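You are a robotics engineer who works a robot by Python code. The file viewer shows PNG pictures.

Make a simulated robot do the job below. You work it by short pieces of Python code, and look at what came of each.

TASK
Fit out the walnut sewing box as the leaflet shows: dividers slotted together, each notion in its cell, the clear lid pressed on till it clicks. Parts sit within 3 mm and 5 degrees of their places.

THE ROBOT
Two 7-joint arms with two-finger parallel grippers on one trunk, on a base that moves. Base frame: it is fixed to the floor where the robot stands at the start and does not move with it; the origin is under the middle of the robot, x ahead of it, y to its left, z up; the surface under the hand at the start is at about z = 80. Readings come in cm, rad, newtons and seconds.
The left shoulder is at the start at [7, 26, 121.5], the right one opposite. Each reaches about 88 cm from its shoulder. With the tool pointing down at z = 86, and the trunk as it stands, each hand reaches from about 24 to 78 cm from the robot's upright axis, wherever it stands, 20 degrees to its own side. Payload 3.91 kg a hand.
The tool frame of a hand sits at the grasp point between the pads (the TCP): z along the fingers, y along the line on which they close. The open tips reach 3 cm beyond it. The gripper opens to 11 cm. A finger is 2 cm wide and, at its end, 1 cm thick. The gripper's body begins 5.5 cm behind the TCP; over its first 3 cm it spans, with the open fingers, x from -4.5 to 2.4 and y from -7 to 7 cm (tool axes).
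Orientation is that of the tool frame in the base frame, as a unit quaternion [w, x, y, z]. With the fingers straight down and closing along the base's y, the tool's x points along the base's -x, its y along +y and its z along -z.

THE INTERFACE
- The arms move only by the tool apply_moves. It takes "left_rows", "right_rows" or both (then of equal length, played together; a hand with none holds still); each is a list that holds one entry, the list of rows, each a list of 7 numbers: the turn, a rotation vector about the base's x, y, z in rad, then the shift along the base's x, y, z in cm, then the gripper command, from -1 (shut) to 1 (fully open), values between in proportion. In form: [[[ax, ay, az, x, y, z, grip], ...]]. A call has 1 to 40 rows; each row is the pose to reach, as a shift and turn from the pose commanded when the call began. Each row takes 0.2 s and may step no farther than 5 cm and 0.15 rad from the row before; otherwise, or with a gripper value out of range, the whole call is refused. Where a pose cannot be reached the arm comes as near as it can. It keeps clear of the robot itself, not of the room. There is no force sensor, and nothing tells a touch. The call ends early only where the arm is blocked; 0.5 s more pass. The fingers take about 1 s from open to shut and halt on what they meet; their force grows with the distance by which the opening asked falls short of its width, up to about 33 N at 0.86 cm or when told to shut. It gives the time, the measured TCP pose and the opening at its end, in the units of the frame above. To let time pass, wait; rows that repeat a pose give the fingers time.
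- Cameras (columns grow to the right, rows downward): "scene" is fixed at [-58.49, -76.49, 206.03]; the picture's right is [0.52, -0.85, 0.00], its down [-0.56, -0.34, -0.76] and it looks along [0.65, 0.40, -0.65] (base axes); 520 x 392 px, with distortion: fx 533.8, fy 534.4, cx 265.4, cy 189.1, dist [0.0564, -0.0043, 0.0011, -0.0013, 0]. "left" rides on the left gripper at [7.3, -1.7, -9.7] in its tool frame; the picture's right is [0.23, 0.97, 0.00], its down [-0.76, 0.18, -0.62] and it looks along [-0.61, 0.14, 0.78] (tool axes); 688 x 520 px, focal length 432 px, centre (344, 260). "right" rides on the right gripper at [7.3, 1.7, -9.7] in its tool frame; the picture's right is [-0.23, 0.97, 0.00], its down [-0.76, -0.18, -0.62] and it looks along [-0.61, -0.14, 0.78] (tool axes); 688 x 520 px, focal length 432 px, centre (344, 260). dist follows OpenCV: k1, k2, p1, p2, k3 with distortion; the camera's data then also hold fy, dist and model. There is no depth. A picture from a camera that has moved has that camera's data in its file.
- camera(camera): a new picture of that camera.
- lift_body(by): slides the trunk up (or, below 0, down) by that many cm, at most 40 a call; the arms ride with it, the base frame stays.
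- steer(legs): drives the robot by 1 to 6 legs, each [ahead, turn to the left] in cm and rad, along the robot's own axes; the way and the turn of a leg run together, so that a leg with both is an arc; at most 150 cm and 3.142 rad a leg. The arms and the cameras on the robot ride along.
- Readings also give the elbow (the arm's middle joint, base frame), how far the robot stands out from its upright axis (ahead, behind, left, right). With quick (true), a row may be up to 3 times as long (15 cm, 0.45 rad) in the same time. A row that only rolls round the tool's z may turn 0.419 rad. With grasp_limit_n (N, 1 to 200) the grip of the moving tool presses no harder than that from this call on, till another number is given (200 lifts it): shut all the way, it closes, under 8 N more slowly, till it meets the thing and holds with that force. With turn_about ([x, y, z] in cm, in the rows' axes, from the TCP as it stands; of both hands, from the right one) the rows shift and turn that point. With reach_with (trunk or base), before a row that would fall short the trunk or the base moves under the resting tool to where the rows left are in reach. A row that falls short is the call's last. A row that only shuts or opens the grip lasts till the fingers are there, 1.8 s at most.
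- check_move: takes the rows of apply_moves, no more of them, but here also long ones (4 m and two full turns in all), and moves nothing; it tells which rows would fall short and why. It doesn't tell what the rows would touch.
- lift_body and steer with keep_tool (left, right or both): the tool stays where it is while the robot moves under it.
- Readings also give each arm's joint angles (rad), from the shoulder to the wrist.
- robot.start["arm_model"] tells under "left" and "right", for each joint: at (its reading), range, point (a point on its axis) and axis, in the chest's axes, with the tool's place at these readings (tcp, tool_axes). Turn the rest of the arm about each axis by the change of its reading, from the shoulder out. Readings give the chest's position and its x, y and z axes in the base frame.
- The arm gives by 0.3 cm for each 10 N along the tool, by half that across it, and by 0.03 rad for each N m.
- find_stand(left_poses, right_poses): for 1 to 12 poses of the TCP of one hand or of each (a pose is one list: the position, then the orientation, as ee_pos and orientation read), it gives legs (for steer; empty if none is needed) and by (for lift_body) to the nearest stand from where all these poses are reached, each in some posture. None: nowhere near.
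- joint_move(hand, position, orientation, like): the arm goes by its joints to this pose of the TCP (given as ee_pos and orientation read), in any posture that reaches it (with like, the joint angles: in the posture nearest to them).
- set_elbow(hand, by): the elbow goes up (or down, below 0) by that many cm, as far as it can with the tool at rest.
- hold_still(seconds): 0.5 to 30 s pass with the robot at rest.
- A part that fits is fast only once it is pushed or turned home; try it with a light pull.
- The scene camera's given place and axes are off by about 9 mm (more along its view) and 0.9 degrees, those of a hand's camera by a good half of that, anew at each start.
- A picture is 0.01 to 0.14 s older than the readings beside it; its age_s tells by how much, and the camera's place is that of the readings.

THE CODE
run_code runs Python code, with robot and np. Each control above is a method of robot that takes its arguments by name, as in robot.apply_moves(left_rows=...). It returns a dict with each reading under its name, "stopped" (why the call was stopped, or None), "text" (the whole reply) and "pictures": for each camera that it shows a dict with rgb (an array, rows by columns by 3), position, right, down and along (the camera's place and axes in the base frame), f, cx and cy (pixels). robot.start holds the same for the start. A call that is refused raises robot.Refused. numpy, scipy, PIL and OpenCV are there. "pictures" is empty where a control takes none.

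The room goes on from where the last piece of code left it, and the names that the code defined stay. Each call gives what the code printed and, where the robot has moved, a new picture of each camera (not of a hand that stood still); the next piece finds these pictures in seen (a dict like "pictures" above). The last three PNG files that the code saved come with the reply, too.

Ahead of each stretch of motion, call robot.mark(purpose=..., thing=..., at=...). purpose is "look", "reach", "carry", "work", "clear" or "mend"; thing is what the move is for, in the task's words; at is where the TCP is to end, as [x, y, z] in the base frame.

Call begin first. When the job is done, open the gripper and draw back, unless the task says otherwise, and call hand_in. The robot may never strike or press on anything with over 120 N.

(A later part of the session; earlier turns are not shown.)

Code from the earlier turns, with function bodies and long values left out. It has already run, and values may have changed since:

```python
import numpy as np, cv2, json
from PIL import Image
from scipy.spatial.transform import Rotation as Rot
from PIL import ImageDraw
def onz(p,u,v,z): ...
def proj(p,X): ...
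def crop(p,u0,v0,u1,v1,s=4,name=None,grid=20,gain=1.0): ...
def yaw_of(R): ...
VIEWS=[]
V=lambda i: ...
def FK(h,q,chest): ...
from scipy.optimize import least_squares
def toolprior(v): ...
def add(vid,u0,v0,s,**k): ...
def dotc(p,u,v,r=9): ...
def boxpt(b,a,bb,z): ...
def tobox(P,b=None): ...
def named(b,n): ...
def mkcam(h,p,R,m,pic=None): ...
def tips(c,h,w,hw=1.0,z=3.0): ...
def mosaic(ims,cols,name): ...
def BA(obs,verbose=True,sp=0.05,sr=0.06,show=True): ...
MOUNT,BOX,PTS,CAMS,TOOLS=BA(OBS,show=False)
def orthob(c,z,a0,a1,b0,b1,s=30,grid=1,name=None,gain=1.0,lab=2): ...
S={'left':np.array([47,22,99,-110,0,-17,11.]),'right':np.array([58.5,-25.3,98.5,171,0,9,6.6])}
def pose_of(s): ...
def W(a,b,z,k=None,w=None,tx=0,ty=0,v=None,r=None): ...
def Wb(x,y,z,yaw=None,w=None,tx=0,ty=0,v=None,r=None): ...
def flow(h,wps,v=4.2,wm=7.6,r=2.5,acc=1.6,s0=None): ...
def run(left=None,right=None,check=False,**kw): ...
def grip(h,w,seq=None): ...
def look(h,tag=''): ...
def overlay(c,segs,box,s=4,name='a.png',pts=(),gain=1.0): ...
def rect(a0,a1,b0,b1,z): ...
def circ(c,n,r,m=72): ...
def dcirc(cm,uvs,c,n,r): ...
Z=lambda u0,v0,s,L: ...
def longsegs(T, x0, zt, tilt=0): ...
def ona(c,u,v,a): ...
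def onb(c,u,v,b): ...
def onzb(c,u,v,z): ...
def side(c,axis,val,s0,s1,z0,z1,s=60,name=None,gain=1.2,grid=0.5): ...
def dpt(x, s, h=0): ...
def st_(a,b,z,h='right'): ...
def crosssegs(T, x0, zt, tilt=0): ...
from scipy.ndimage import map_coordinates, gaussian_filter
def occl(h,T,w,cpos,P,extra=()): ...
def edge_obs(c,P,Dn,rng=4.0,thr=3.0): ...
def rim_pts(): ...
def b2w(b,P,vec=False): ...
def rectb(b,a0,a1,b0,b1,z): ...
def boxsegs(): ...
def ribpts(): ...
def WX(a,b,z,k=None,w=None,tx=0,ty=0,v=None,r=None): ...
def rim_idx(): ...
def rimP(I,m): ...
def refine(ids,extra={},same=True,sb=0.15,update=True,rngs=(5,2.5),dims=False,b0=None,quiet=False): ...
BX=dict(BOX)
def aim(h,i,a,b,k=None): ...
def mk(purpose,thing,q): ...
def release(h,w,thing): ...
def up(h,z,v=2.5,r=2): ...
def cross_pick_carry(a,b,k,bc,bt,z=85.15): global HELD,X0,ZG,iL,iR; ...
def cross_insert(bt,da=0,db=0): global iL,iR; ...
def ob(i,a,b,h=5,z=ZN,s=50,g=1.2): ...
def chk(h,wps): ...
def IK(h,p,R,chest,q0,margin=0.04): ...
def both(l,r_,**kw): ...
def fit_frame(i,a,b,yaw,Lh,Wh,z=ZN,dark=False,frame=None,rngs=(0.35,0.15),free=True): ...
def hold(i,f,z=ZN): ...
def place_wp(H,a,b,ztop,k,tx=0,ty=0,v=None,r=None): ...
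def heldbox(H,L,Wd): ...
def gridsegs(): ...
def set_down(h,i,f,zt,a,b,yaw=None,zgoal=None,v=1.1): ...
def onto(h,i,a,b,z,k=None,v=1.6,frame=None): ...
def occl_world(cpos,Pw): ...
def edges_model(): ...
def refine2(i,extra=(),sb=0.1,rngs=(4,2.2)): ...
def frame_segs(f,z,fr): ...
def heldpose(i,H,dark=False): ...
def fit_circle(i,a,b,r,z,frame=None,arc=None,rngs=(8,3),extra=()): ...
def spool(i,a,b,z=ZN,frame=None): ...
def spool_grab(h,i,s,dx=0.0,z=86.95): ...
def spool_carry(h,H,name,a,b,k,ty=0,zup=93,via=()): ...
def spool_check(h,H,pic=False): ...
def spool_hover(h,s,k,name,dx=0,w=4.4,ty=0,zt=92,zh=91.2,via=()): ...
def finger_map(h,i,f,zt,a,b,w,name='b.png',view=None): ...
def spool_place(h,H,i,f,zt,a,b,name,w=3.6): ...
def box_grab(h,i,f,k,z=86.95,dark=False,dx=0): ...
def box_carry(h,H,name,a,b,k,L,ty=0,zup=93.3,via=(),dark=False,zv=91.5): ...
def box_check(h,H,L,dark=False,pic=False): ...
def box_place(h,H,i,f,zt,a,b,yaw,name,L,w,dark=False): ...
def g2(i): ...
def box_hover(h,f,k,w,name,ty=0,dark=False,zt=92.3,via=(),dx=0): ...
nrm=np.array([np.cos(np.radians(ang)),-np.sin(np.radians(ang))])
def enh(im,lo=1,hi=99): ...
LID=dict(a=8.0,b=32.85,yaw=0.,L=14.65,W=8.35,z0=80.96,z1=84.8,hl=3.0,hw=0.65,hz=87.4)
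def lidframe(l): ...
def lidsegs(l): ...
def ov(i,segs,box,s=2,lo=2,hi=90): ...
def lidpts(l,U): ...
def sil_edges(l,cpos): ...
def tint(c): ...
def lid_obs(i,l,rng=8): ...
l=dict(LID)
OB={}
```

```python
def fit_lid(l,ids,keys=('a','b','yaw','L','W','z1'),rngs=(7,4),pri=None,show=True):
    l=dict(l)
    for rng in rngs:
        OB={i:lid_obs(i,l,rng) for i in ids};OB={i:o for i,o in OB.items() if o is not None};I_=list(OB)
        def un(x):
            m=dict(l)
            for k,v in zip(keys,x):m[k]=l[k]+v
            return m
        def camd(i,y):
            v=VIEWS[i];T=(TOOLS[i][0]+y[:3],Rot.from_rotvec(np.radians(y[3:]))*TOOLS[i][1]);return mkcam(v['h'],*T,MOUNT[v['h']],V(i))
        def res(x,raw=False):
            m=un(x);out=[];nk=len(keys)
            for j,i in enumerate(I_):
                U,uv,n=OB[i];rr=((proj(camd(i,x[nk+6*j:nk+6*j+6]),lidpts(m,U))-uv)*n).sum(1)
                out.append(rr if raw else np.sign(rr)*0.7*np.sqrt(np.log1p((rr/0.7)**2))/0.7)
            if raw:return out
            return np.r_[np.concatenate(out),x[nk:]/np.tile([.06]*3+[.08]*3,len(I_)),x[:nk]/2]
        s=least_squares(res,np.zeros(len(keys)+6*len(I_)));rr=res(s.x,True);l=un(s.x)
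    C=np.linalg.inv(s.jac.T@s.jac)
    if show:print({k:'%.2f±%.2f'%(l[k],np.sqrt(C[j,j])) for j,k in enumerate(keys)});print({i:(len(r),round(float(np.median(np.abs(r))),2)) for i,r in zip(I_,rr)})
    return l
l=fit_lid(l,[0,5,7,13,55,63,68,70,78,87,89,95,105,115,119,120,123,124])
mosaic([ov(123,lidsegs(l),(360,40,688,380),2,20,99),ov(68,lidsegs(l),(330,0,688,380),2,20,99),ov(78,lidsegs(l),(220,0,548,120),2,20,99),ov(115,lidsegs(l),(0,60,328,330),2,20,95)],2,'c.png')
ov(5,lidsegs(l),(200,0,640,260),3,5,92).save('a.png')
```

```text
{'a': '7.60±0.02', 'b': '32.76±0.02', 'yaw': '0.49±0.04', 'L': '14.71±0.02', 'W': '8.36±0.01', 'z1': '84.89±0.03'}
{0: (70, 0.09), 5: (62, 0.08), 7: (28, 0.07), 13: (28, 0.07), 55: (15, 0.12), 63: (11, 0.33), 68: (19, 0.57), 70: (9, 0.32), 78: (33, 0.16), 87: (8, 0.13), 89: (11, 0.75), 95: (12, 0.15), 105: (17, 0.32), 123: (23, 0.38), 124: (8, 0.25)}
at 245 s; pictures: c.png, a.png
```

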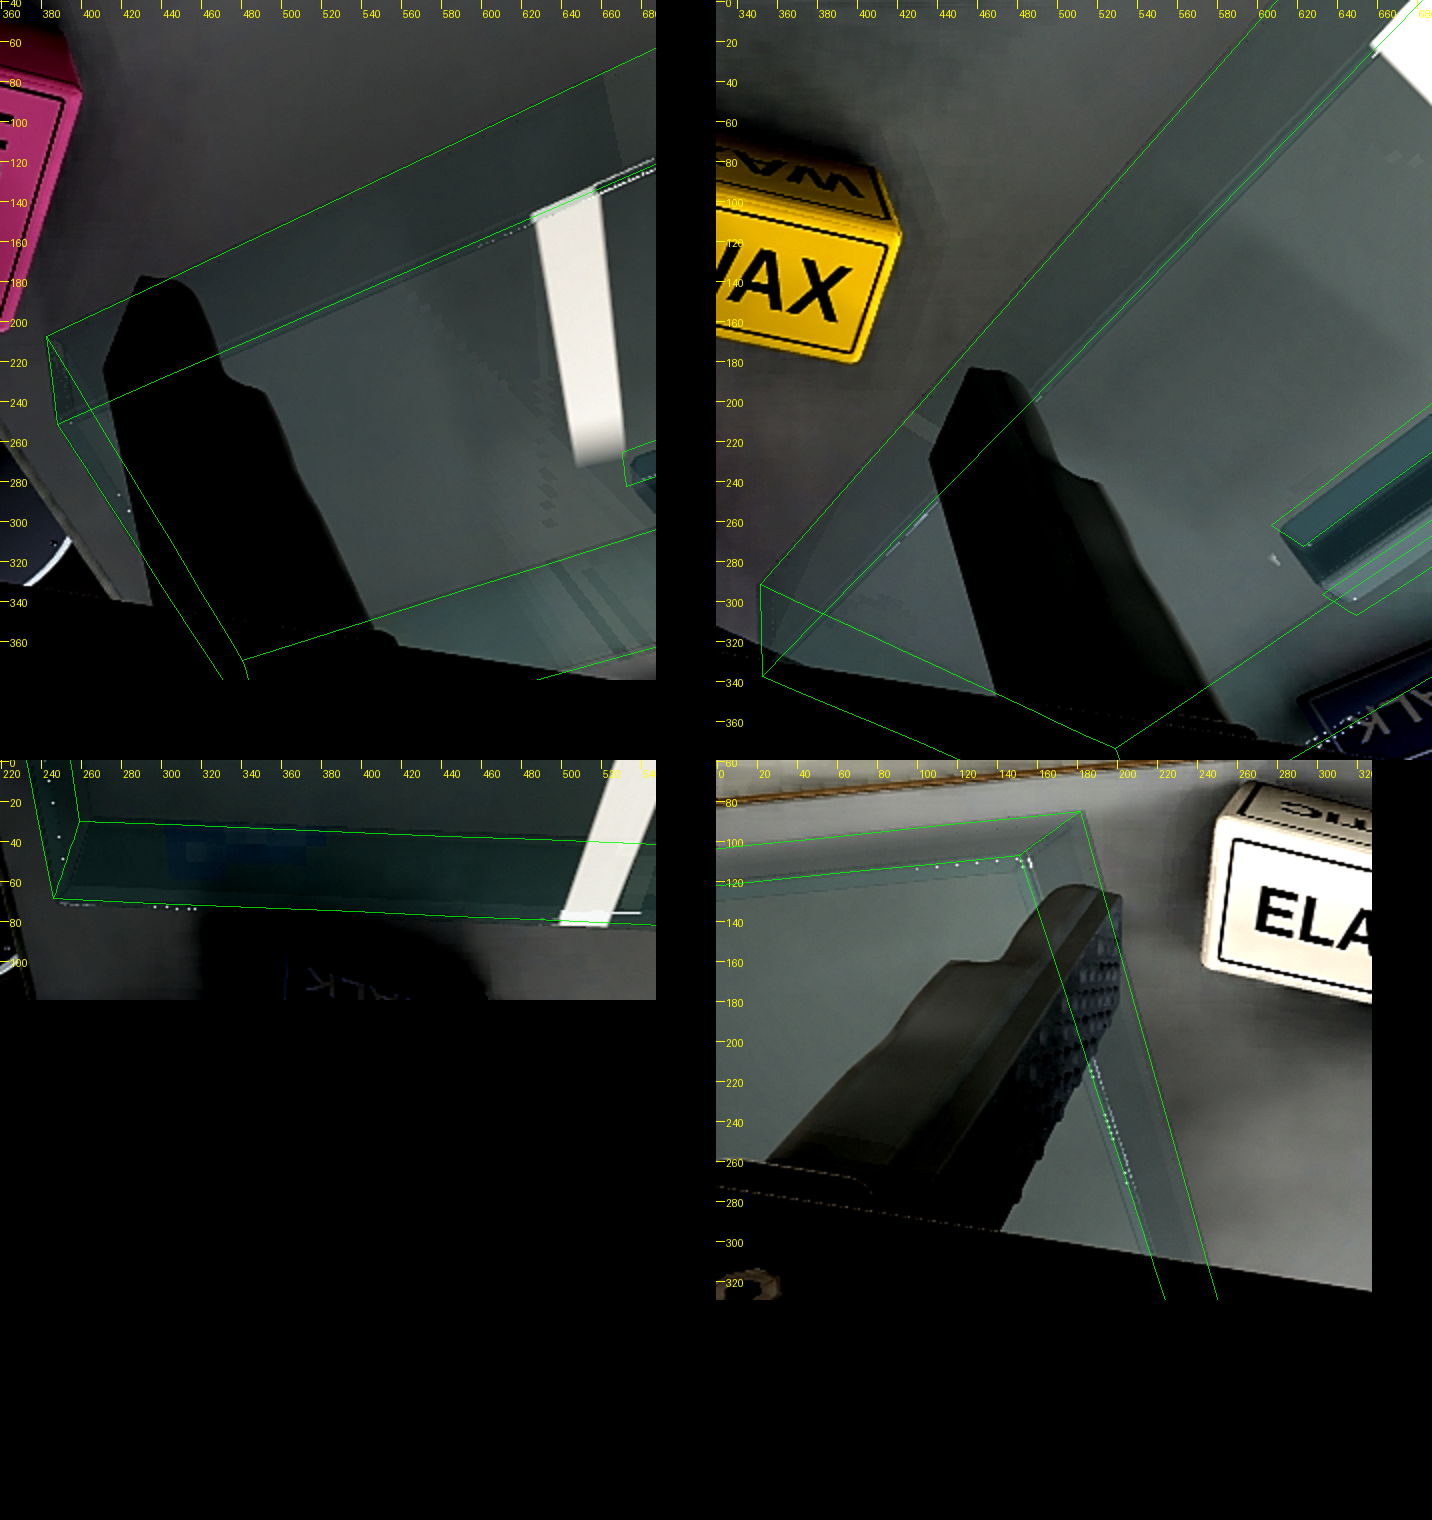

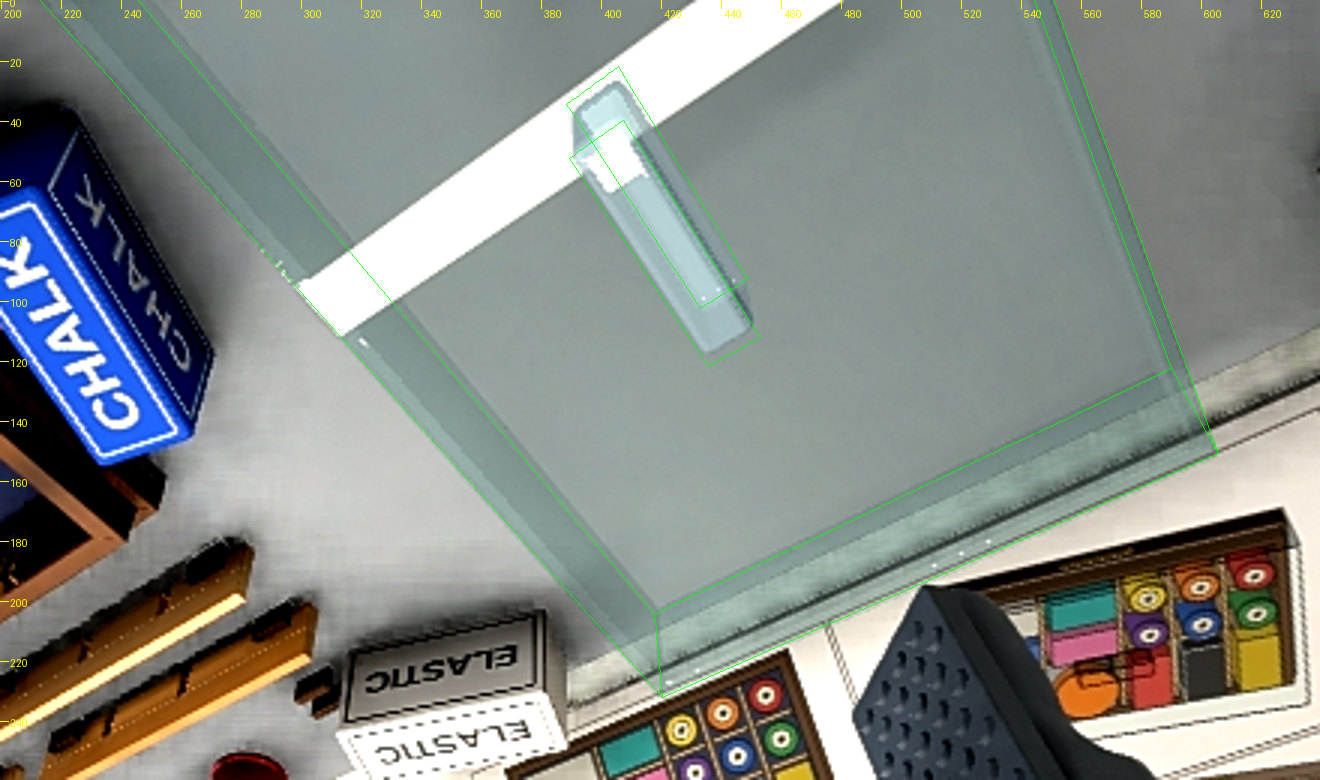

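```python
LID=dict(l);LID.update(hl=2.7,hw=0.6,hz=87.3)
s=S['left'];d=boxpt(BX,*(nrm*0.5),0)-boxpt(BX,0,0,0);kk=-180+LID['yaw']
q=flow('left',[Wb(s[0]+d[0],s[1]+d[1],91.0,ty=-4,v=1.8,r=1.5),W(8.5,6,92.6,-122,ty=-2),W(LID['a'],LID['b'],92.6,kk,3.2,r=1.0),W(LID['a'],LID['b'],91.3,v=1.8)])
print(np.round([[*tobox(x[:3]),x[3]-BOX['yaw']] for x in q],1))
r=run(left=q,check=True)
if 'every row' in r['text']:
    mk('reach','clear lid',boxpt(BOX,LID['a'],LID['b'],88.1));run(left=q);iL=look('left')
    ov(iL,lidsegs(LID),(0,0,688,400),2,25,97).save('a.png')
```

```text
[[   9.8   -3.1   88.9 -104.7]
 [  10.    -2.8   90.8 -105.5]
 [   9.5    0.2   91.6 -111.1]
 [   8.8    4.    92.3 -118.3]
 [   8.5    7.6   92.6 -125.5]
 [   8.3   11.    92.6 -132.6]
 [   8.2   14.3   92.6 -139.8]
 [   8.1   17.6   92.6 -147. ]
 [   8.    21.    92.6 -154.2]
 [   7.9   24.3   92.6 -161.4]
 [   7.8   27.7   92.6 -168.6]
 [   7.7   30.8   92.6 -175.3]
 [   7.6   32.7   92.2 -179.4]
 [   7.6   32.8   91.3 -179.5]]
every row is in reach
left pos [58.68, 25.92, 91.34] err [-0.09 -0.    0.04] rot err [-0.02 -0.23  0.03] yaw 170.4 w 3.24 q [1.782, 0.436, -2.182, 1.478, -1.068, 0.236, -0.695] elbow [42.28, 39.76, 128.22]
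t 248.8 stopped None chest [-0.05, -0.05, 122.36]
view 135 left 
  tool in box axes [ 7.507 32.729 91.335] k 180.48 z axis [0.09  0.062]
at 249 s; pictures: scene, left, a.png
```

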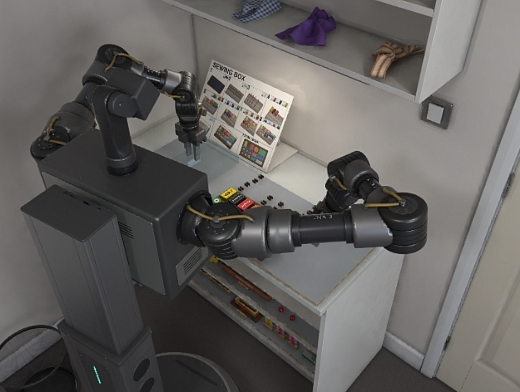

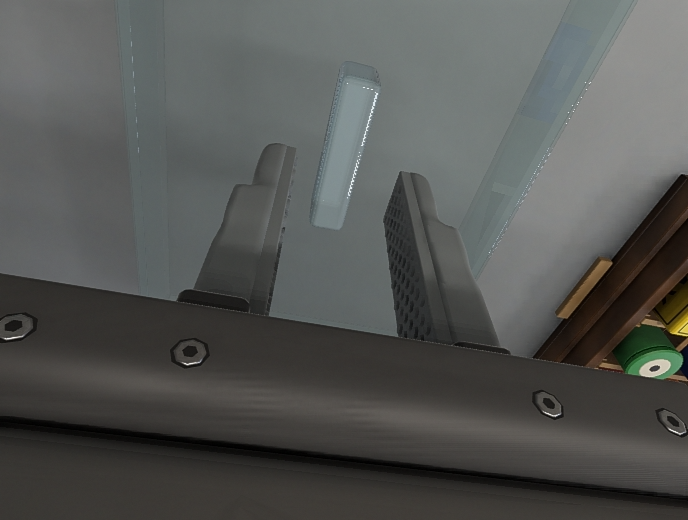

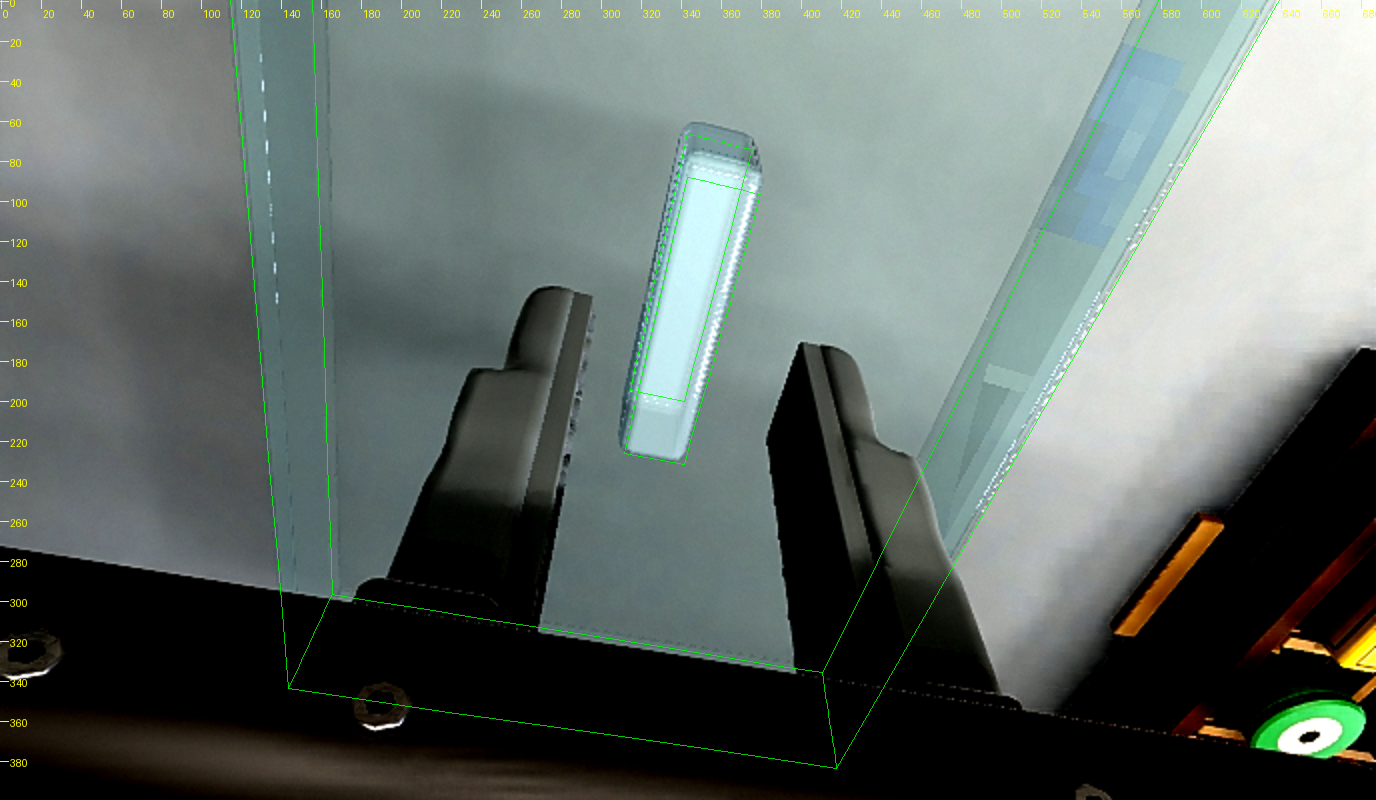

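```python
l=fit_lid(LID,[0,5,7,13,55,63,68,70,78,87,89,95,105,123,124,135])
LID.update(l)
def prof(i,l,axis,z,s0,s1,t0,t1,n=40,step=0.01):
    """mean RGB profile across lid axis (0: along length,1: across) on the plane z"""
    F=lidframe(l);ss=np.arange(s0,s1,step);tt=np.linspace(t0,t1,n);Sx,Tx=np.meshgrid(ss,tt)
    P=np.moveaxis(boxpt(F,*( (Sx,Tx) if axis==0 else (Tx,Sx)),np.full_like(Sx,z)),0,-1);uv=proj(CAMS[i],P);a=CAMS[i]['rgb'].astype(float)
    return ss,np.stack([np.median(map_coordinates(a[...,k],[uv[...,1],uv[...,0]],order=1),0) for k in range(3)],-1)
def plotp(ps,name,w=1200,h=220):
    I=Image.new('RGB',(w,h*len(ps)),'white');D=ImageDraw.Draw(I)
    for j,(ss,pr,tag) in enumerate(ps):
        lo,hi=pr.min(),pr.max();X=lambda s:(s-ss[0])/(ss[-1]-ss[0])*(w-1)
        st=0.1 if ss[-1]-ss[0]<3.1 else 0.25 if ss[-1]-ss[0]<8.1 else 0.5
        for g in np.arange(np.ceil(ss[0]/st)*st,ss[-1],st):D.line([(X(g),j*h),(X(g),j*h+h)],fill=(225,225,225));D.text((X(g)+1,j*h+h-12),'%.2f'%g,fill='black')
        for k,c in enumerate(['red','green','blue']):D.line([(X(s),j*h+h-16-(p-lo)/(hi-lo)*(h-30)) for s,p in zip(ss,pr[:,k])],fill=c)
        D.text((3,j*h+2),tag+' %.0f..%.0f'%(lo,hi),fill='black')
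    I.save(name)
plotp([(*prof(135,l,1,80.96,7.5,11.5,-6,3),'+side bottom plane'),(*prof(135,l,1,80.96,-11.5,-7.5,-3,0),'-side bottom plane'),(*prof(135,l,1,84.89,5.8,8.8,-4,4),'+side top plane'),(*prof(135,l,1,84.89,-8.8,-5.8,-2,4),'-side top plane'),(*prof(135,l,0,80.96,-15.5,-13,-4,4),'near end bottom plane')],'a.png')
mosaic([ov(135,[],(290,45,400,245),5,5,99),ov(5,[],(370,10,480,130),5,2,80)],2,'b.png')
```

```text
{'a': '7.60±0.02', 'b': '32.77±0.02', 'yaw': '0.49±0.04', 'L': '14.71±0.02', 'W': '8.36±0.01', 'z1': '84.89±0.03'}
{0: (70, 0.11), 5: (63, 0.08), 7: (28, 0.13), 13: (28, 0.07), 55: (15, 0.16), 63: (11, 0.32), 68: (19, 0.6), 70: (9, 0.36), 78: (33, 0.17), 87: (8, 0.13), 89: (11, 0.71), 95: (12, 0.28), 105: (17, 0.31), 123: (23, 0.35), 124: (8, 0.24), 135: (32, 0.14)}
at 249 s; pictures: a.png, b.png
```

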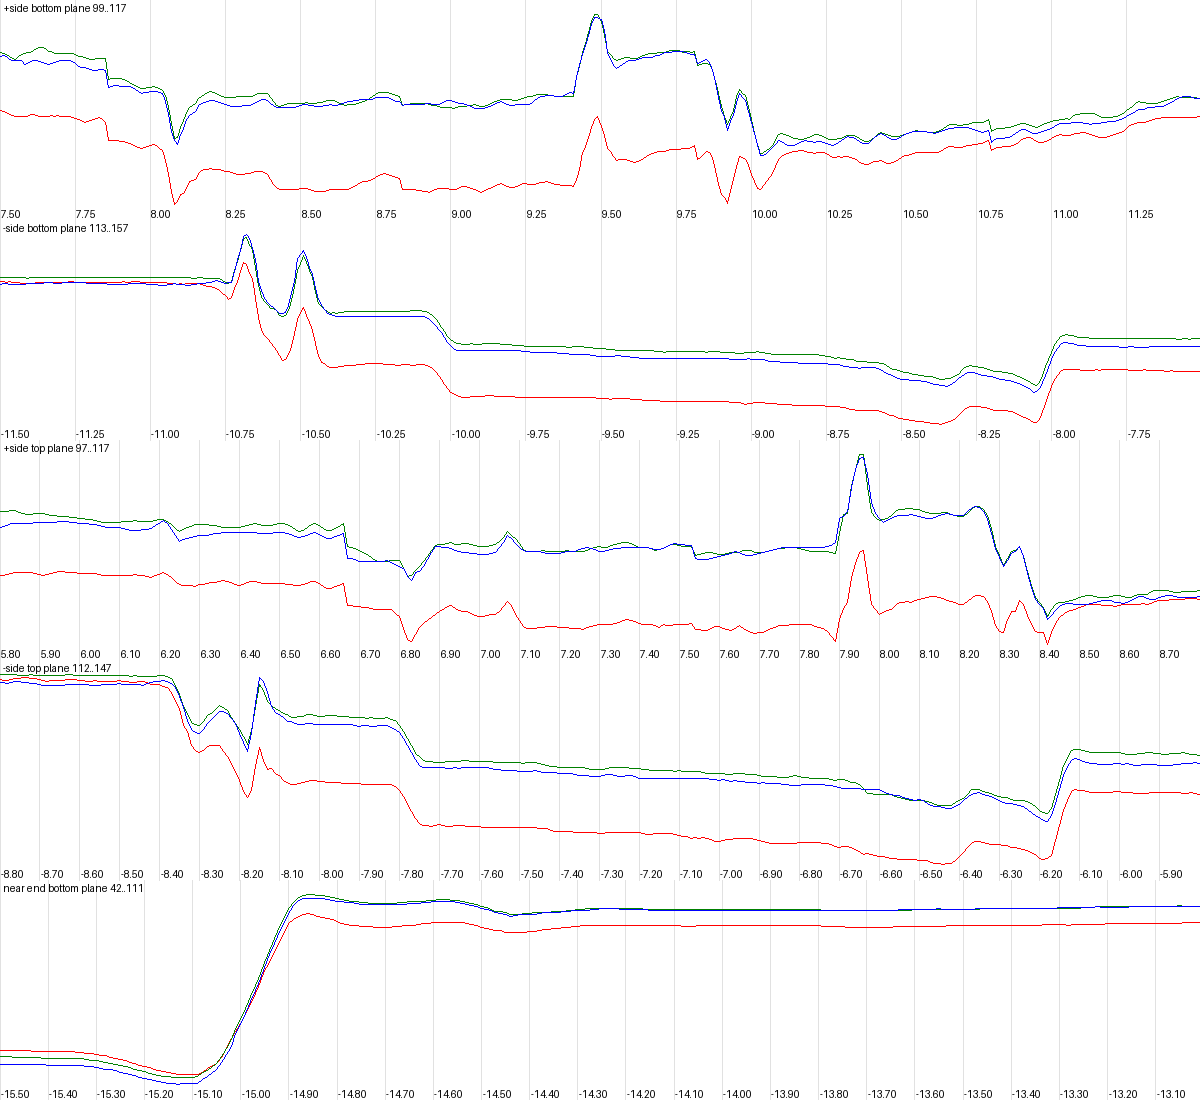

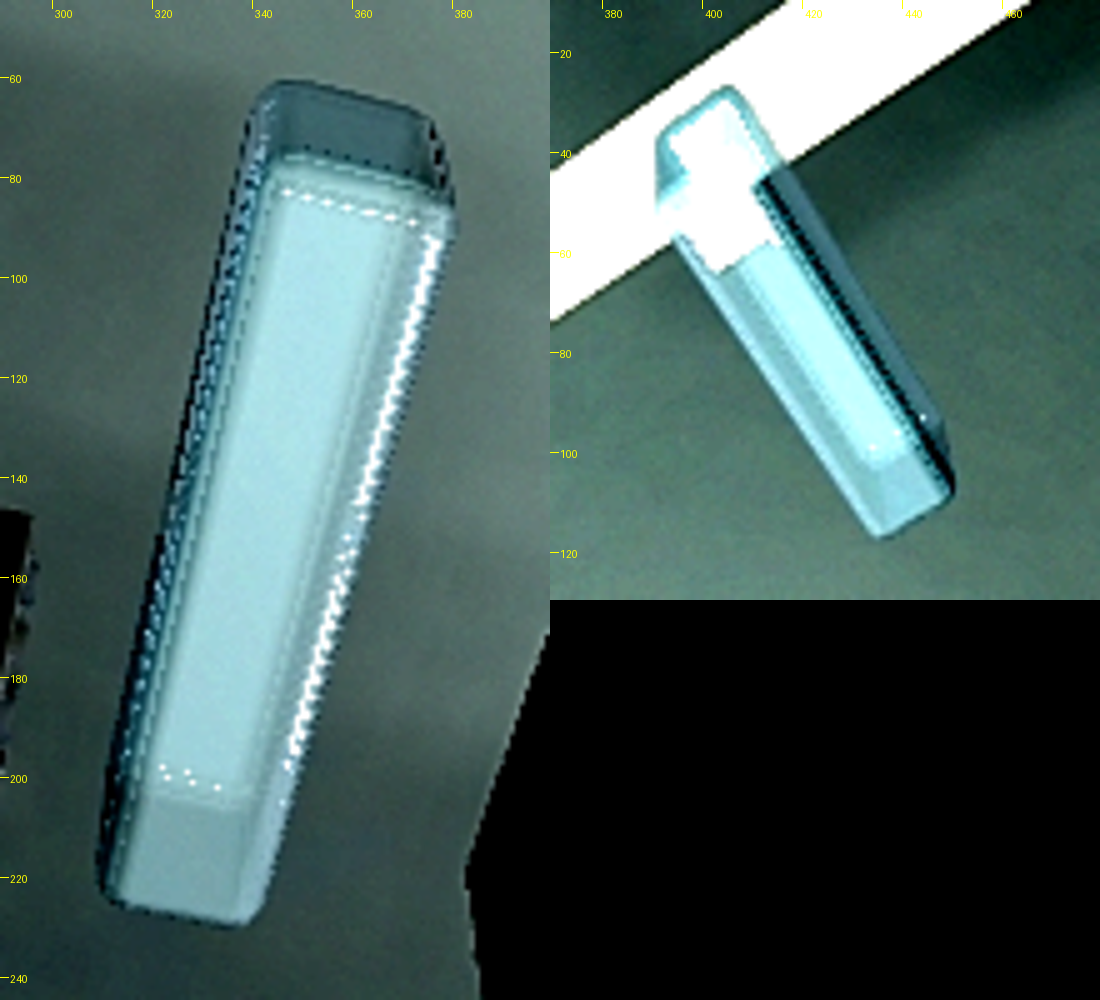

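```python
F=lidframe(LID);c=CAMS[135]
print('base far',tobox(onz(c,358,62.5,84.89),F),'base near',tobox(onz(c,330,206.5,84.89),F))
for z in(86.5,86.8,87.0,87.3):print(z,'top near',tobox(onz(c,326,228.5,z),F).round(2),'top far',tobox(onz(c,360,78,z),F).round(2),'v5 far top',tobox(onz(CAMS[5],443,113.5,z),F).round(2),'sides',tobox(onz(c,364,150,z),F).round(2))
print('v5 base near',tobox(onz(CAMS[5],398,30.5,84.89),F).round(2),'left base',tobox(onz(c,322,150,84.89),F).round(2))
```

```text
base far [ 2.95   0.118 84.89 ] base near [-3.142 -0.172 84.89 ]
86.5 top near [-3.23 -0.06 86.5 ] top far [ 2.89  0.08 86.5 ] v5 far top [ 3.27 -0.14 86.5 ] sides [ 0.49 -0.7  86.5 ]
86.8 top near [-3.03 -0.03 86.8 ] top far [ 2.98  0.11 86.8 ] v5 far top [ 3.08 -0.08 86.8 ] sides [ 0.62 -0.65 86.8 ]
87.0 top near [-2.89 -0.01 87.  ] top far [ 3.03  0.13 87.  ] v5 far top [ 2.96 -0.03 87.  ] sides [ 0.71 -0.62 87.  ]
87.3 top near [-2.68  0.03 87.3 ] top far [ 3.11  0.16 87.3 ] v5 far top [ 2.77  0.03 87.3 ] sides [ 0.84 -0.57 87.3 ]
v5 base near [-2.83 -0.03 84.89] left base [-0.6   0.7  84.89]
at 249 s; pictures: none, as the robot has not moved
```

```python
LID.update(hl=3.0,hw=0.66,hz=86.9)
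run(left=onto('left',iL,LID['a'],LID['b'],88.08,-180+LID['yaw']))
run(left=grip('left',0),grasp_limit_n=200)
iG=look('left')
ov(iG,lidsegs(LID),(0,0,688,400),2,25,97).save('a.png')
```

```text
left pos [58.86, 25.97, 87.97] err [ 0.02  0.03 -0.09] rot err [-0.01 -0.11  0.02] yaw 170.4 w 3.24 q [1.717, 0.422, -2.192, 1.433, -1.03, 0.204, -0.712] elbow [42.43, 39.27, 125.92]
t 249.7 stopped None chest [-0.03, -0.05, 122.36]
left pos [58.88, 25.97, 87.95] err [ 0.04  0.03 -0.11] rot err [-0.01 -0.11  0.02] yaw 170.4 w 1.32 q [1.717, 0.421, -2.192, 1.431, -1.03, 0.204, -0.712] elbow [42.46, 39.56, 125.7]
t 250.5 stopped None chest [-0.03, -0.05, 122.36]
view 136 left 
  tool in box axes [ 7.68  32.78  88.023] k 180.57 z axis [0.105 0.102]
at 251 s; pictures: scene, left, a.png
```

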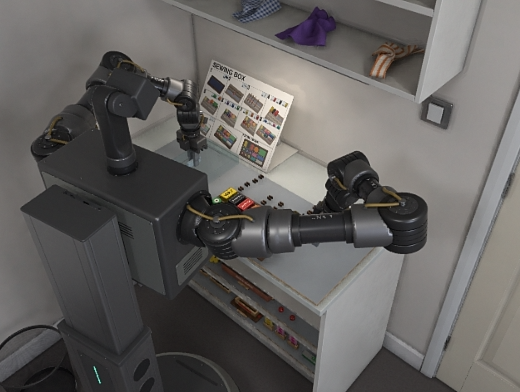

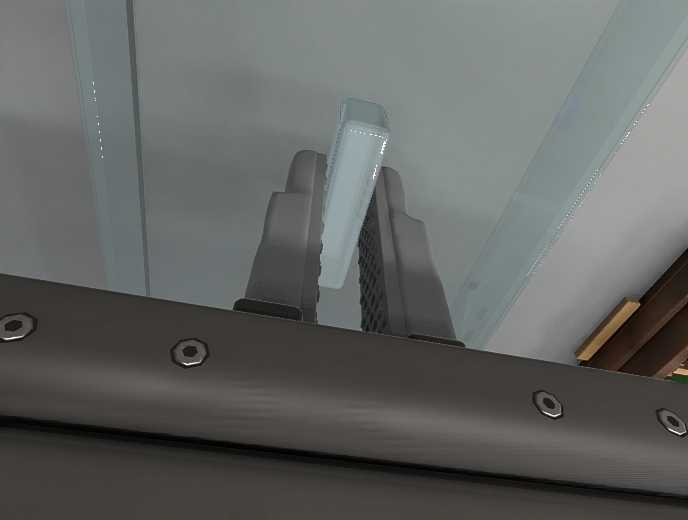

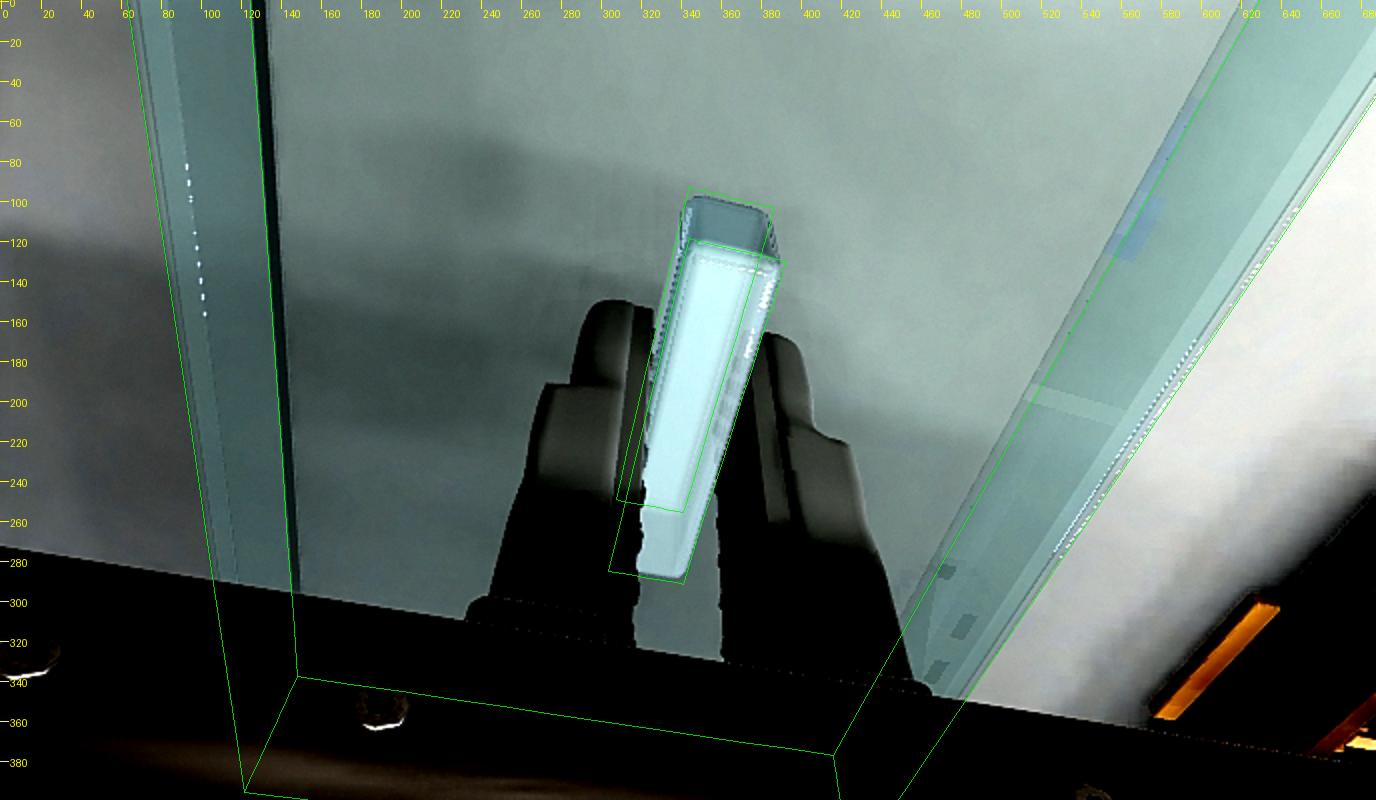

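```python
l=LID
plotp([(*prof(135,l,0,84.89,2.2,3.6,-.3,.3),'135 base far'),(*prof(136,l,0,84.89,2.2,3.6,-.3,.3),'136 base far'),(*prof(135,l,0,86.9,-3.6,-2.2,-.3,.3),'135 top near'),(*prof(136,l,0,86.9,-3.6,-2.2,-.3,.2),'136 top near')],'a.png')
plotp([(*prof(136,l,1,80.96,7.5,8.7,2,5),'+ side, far'),(*prof(136,l,1,80.96,7.5,8.7,-9,-6),'+ side, near'),(*prof(136,l,1,80.96,-8.7,-7.5,2,4.5),'- side far'),(*prof(136,l,1,80.96,-8.7,-7.5,-8,-6),'- side near')],'b.png')
```

```text
code119:14: RuntimeWarning: invalid value encountered in scalar divide
  for k,c in enumerate(['red','green','blue']):D.line([(X(s),j*h+h-16-(p-lo)/(hi-lo)*(h-30)) for s,p in zip(ss,pr[:,k])],fill=c)
at 251 s; pictures: a.png, b.png
```

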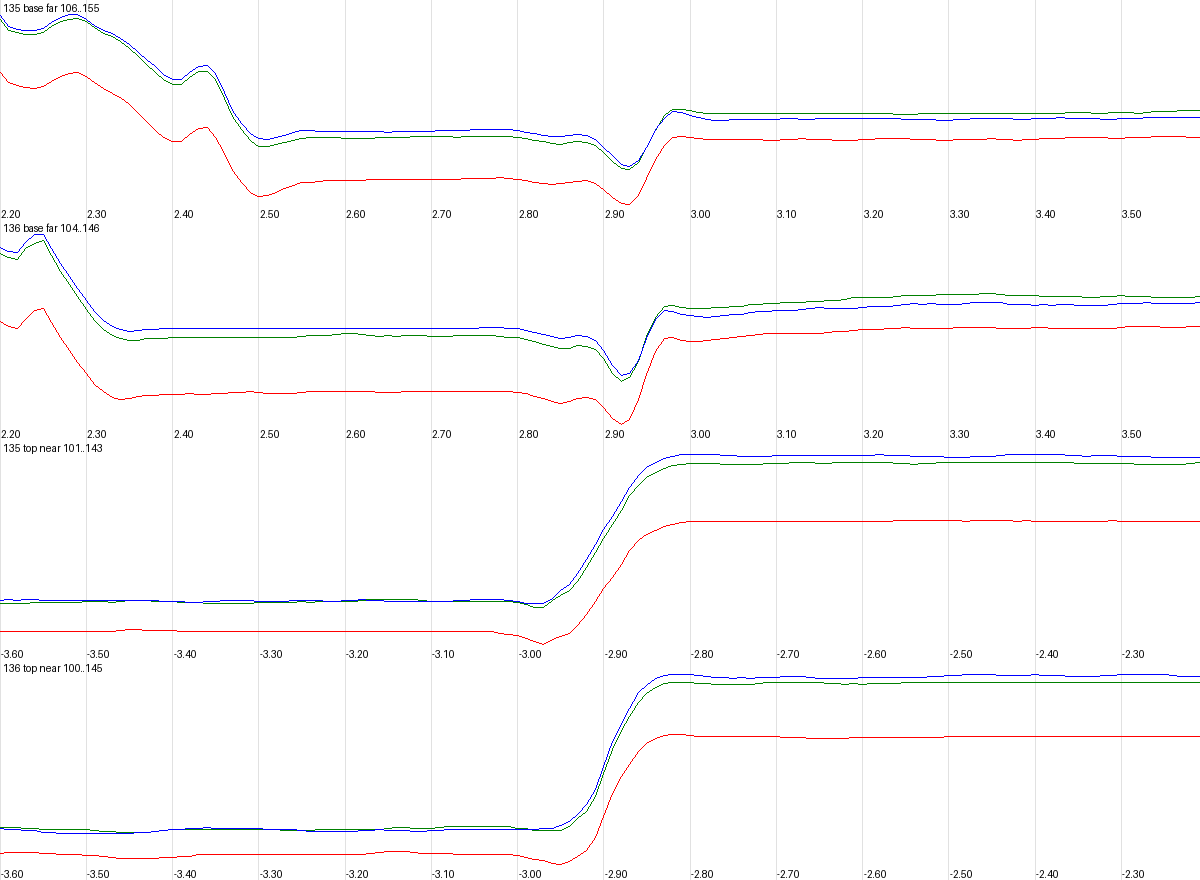

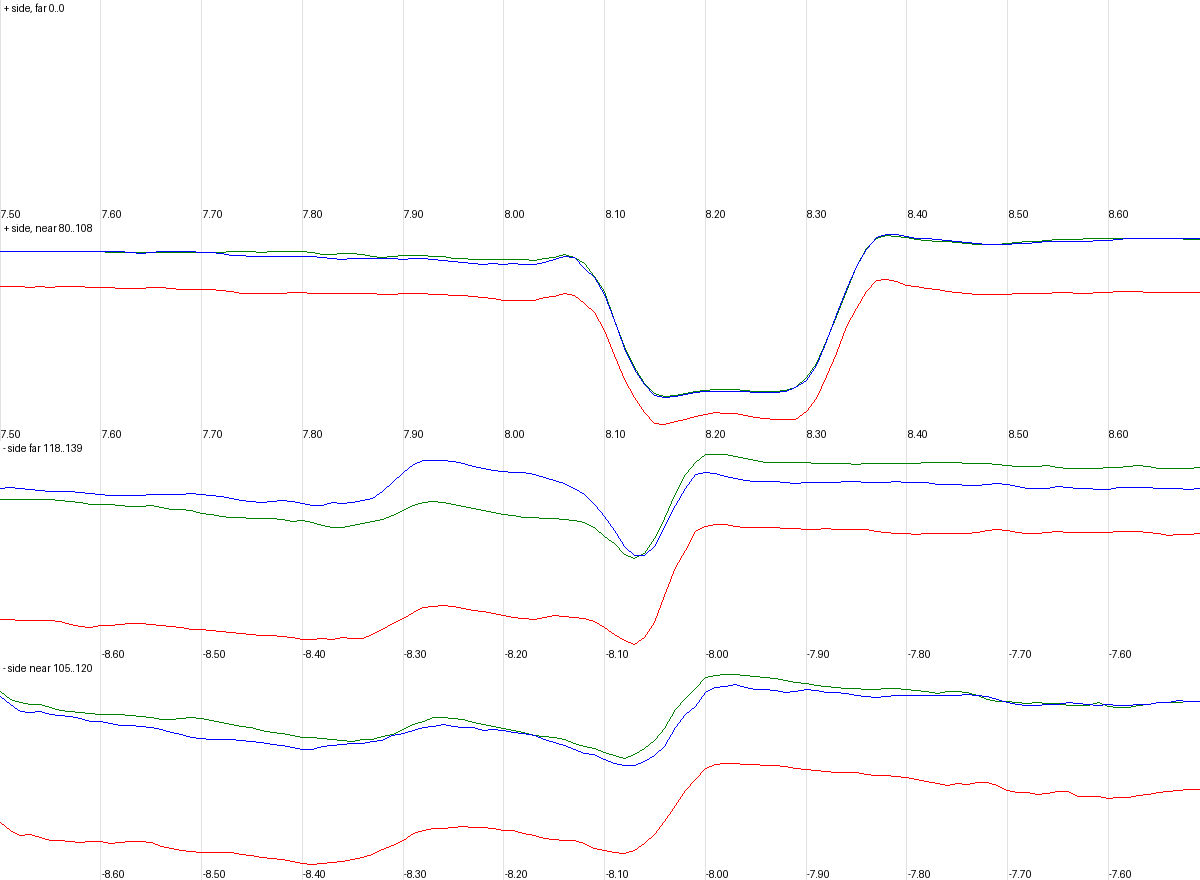

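```python
p,R=TOOLS[iG];F=lidframe(LID);c0=boxpt(F,0.01,0.02,80.97);Rl=Rot.from_euler('z',F['yaw'],degrees=True)
HL=dict(p=R.inv().apply(c0-p),R=R.inv()*Rl);print(HL['p'],HL['R'].as_euler('xyz',degrees=True))
BX0=dict(BX);pb=boxpt(BOX,0.075,-0.05,0);BX.update(x=pb[0],y=pb[1],yaw=BOX['yaw']+0.21)
k=-90+0.08
q=flow('left',[up('left',94.5,2.0,2),place_wp(HL,0,0,87.4,k,r=1.2),place_wp(HL,0,0,84.8,k,v=1.2)],v=3.6,wm=7)
print(np.round([[*tobox(x[:3]),x[3]-BOX['yaw']] for x in q],1))
r=run(left=q,check=True)
if 'every row' in r['text']:
    mk('carry','clear lid',boxpt(BX,0,0,89.7));run(left=q);iL=look('left');iR=look('right')
    Image.fromarray(V(iR)['rgb']).save('b.png')
```

```text
[-0.084  0.006  7.053] [179.898  -0.106   0.076]
[[   7.7   32.8   89.3 -179.5]
 [   7.7   32.8   91.2 -179.5]
 [   7.7   32.7   93.1 -179.4]
 [   7.3   31.1   94.5 -174.9]
 [   6.7   28.7   94.5 -168.3]
 [   6.2   26.3   94.5 -161.6]
 [   5.6   23.8   94.5 -155. ]
 [   5.    21.4   94.5 -148.3]
 [   4.5   19.    94.5 -141.7]
 [   3.9   16.6   94.5 -135. ]
 [   3.3   14.1   94.5 -128.4]
 [   2.8   11.7   94.5 -121.7]
 [   2.2    9.3   94.5 -115.1]
 [   1.7    6.9   94.5 -108.4]
 [   1.1    4.4   94.5 -101.8]
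 [   0.5    2.    94.5  -95.2]
 [   0.1    0.2   94.   -90.2]
 [   0.1    0.    92.7  -89.7]
 [   0.1    0.    91.9  -89.7]]
every row is in reach
left pos [45.49, -5.01, 91.96] err [-0.09 -0.05  0.11] rot err [ 0.16 -0.01  0.06] yaw -99.8 w 1.32 q [1.724, -0.162, -1.929, 1.58, -1.19, 0.148, 1.571] elbow [43.64, 17.04, 126.7]
t 255.0 stopped None chest [0.19, 0.03, 122.27]
view 137 left 
  tool in box axes [ 0.008 -0.002 91.948] k -89.67 z axis [-0.01   0.196]
view 138 right 
  tool in box axes [ -1.008 -30.9    98.953] k 103.39 z axis [-3.311 14.378]
at 255 s; pictures: scene, left, b.png
```

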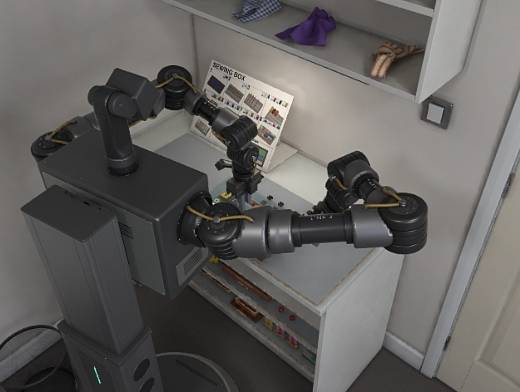

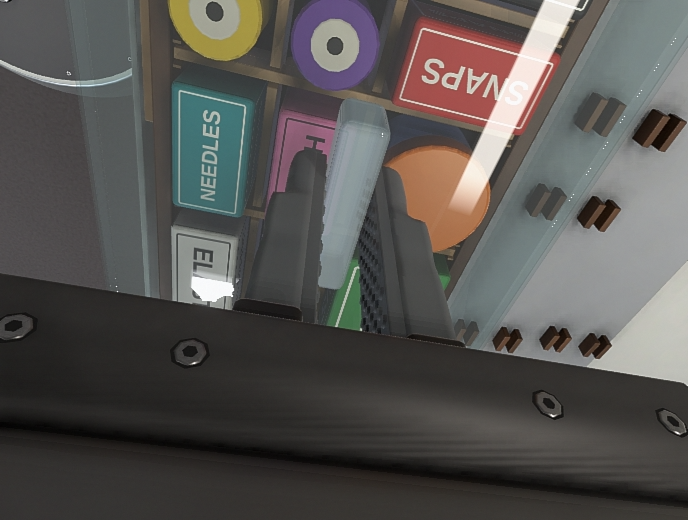

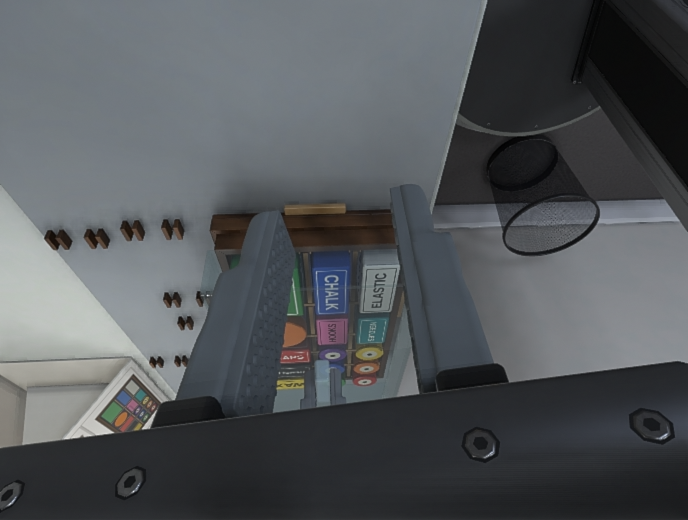

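```python
hb=[([-3.3,-.9,0.8],[3.3,.9,3.3])]
refine2(iL,hb,rngs=(3,2))
def lidpose(i,HL=None):
    HL=HL or globals()['HL'];p,R=TOOLS[i];c=p+R.apply(HL['p']);Rl=R*HL['R'];return c,Rl
def lidrep(i):
    c,Rl=lidpose(i);Rb=Rot.from_euler('z',-BX['yaw'],degrees=True)*Rl;M=Rb.as_matrix();yaw=np.degrees(np.arctan2(M[1,0],M[0,0]))-90
    cor=np.array([tobox(c+Rl.apply([x*14.4,y*8.05,0]),BX) for x in(1,-1) for y in(1,-1)])
    print('lid in box',tobox(c,BX).round(3),'yaw %.2f'%yaw,'corner z',cor[:,2].round(2));return tobox(c,BX),yaw
def heldsegs(i):
    c,Rl=lidpose(i);rc=lambda L,Wd,z:[c+Rl.apply([x*L,y*Wd,z]) for x,y in[(1,1),(1,-1),(-1,-1),(-1,1),(1,1)]]
    return [rc(14.41,8.06,0),rc(14.71,8.36,0),rc(14.71,8.36,3.92),rc(2.95,.66,3.92),rc(2.92,.66,5.93)]
lidrep(iL)
def hprof(i,axis,z,s0,s1,t0,t1,n=40,step=0.01,ic=None):
    c,Rl=lidpose(i);ss=np.arange(s0,s1,step);tt=np.linspace(t0,t1,n);Sx,Tx=np.meshgrid(ss,tt);X,Y=(Sx,Tx) if axis==0 else (Tx,Sx)
    P=c+Rl.apply(np.stack([X,Y,np.full_like(X,z)],-1).reshape(-1,3)).reshape(*X.shape,3);C=CAMS[i if ic is None else ic];uv=proj(C,P);a=C['rgb'].astype(float)
    return ss,np.stack([np.median(map_coordinates(a[...,k],[uv[...,1],uv[...,0]],order=1),0) for k in range(3)],-1)
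plotp([(*hprof(iL,0,3.92,2.2,3.6,-.3,.3),'base far (2.935)'),(*hprof(iL,0,5.93,-3.6,-2.2,-.3,.2),'top near (-2.91)'),(*hprof(iL,1,0,7,9,-9,-6),'front side near'),(*hprof(iL,1,0,7,9,-2,1),'front side far'),(*hprof(iL,1,0,-9,-7,-8,-5),'back side near'),(*hprof(iL,1,0,-9,-7,1,4),'back side far')],'a.png',h=180)
ov(iL,heldsegs(iL)+boxsegs(),(0,0,688,360),2,10,95).save('b.png')
ov(iR,heldsegs(iL)+boxsegs(),(190,190,430,420),5,1,97).save('c.png')
```

```text
v137 n(a) 81 n(b) 10 tool in box [-0.142 -0.041 91.98 ] box [0.13  0.016] yaw 0.14
lid in box [-0.137 -0.101 84.927] yaw 0.12 corner z [84.94 84.96 84.89 84.92]
at 255 s; pictures: a.png, b.png, c.png
```

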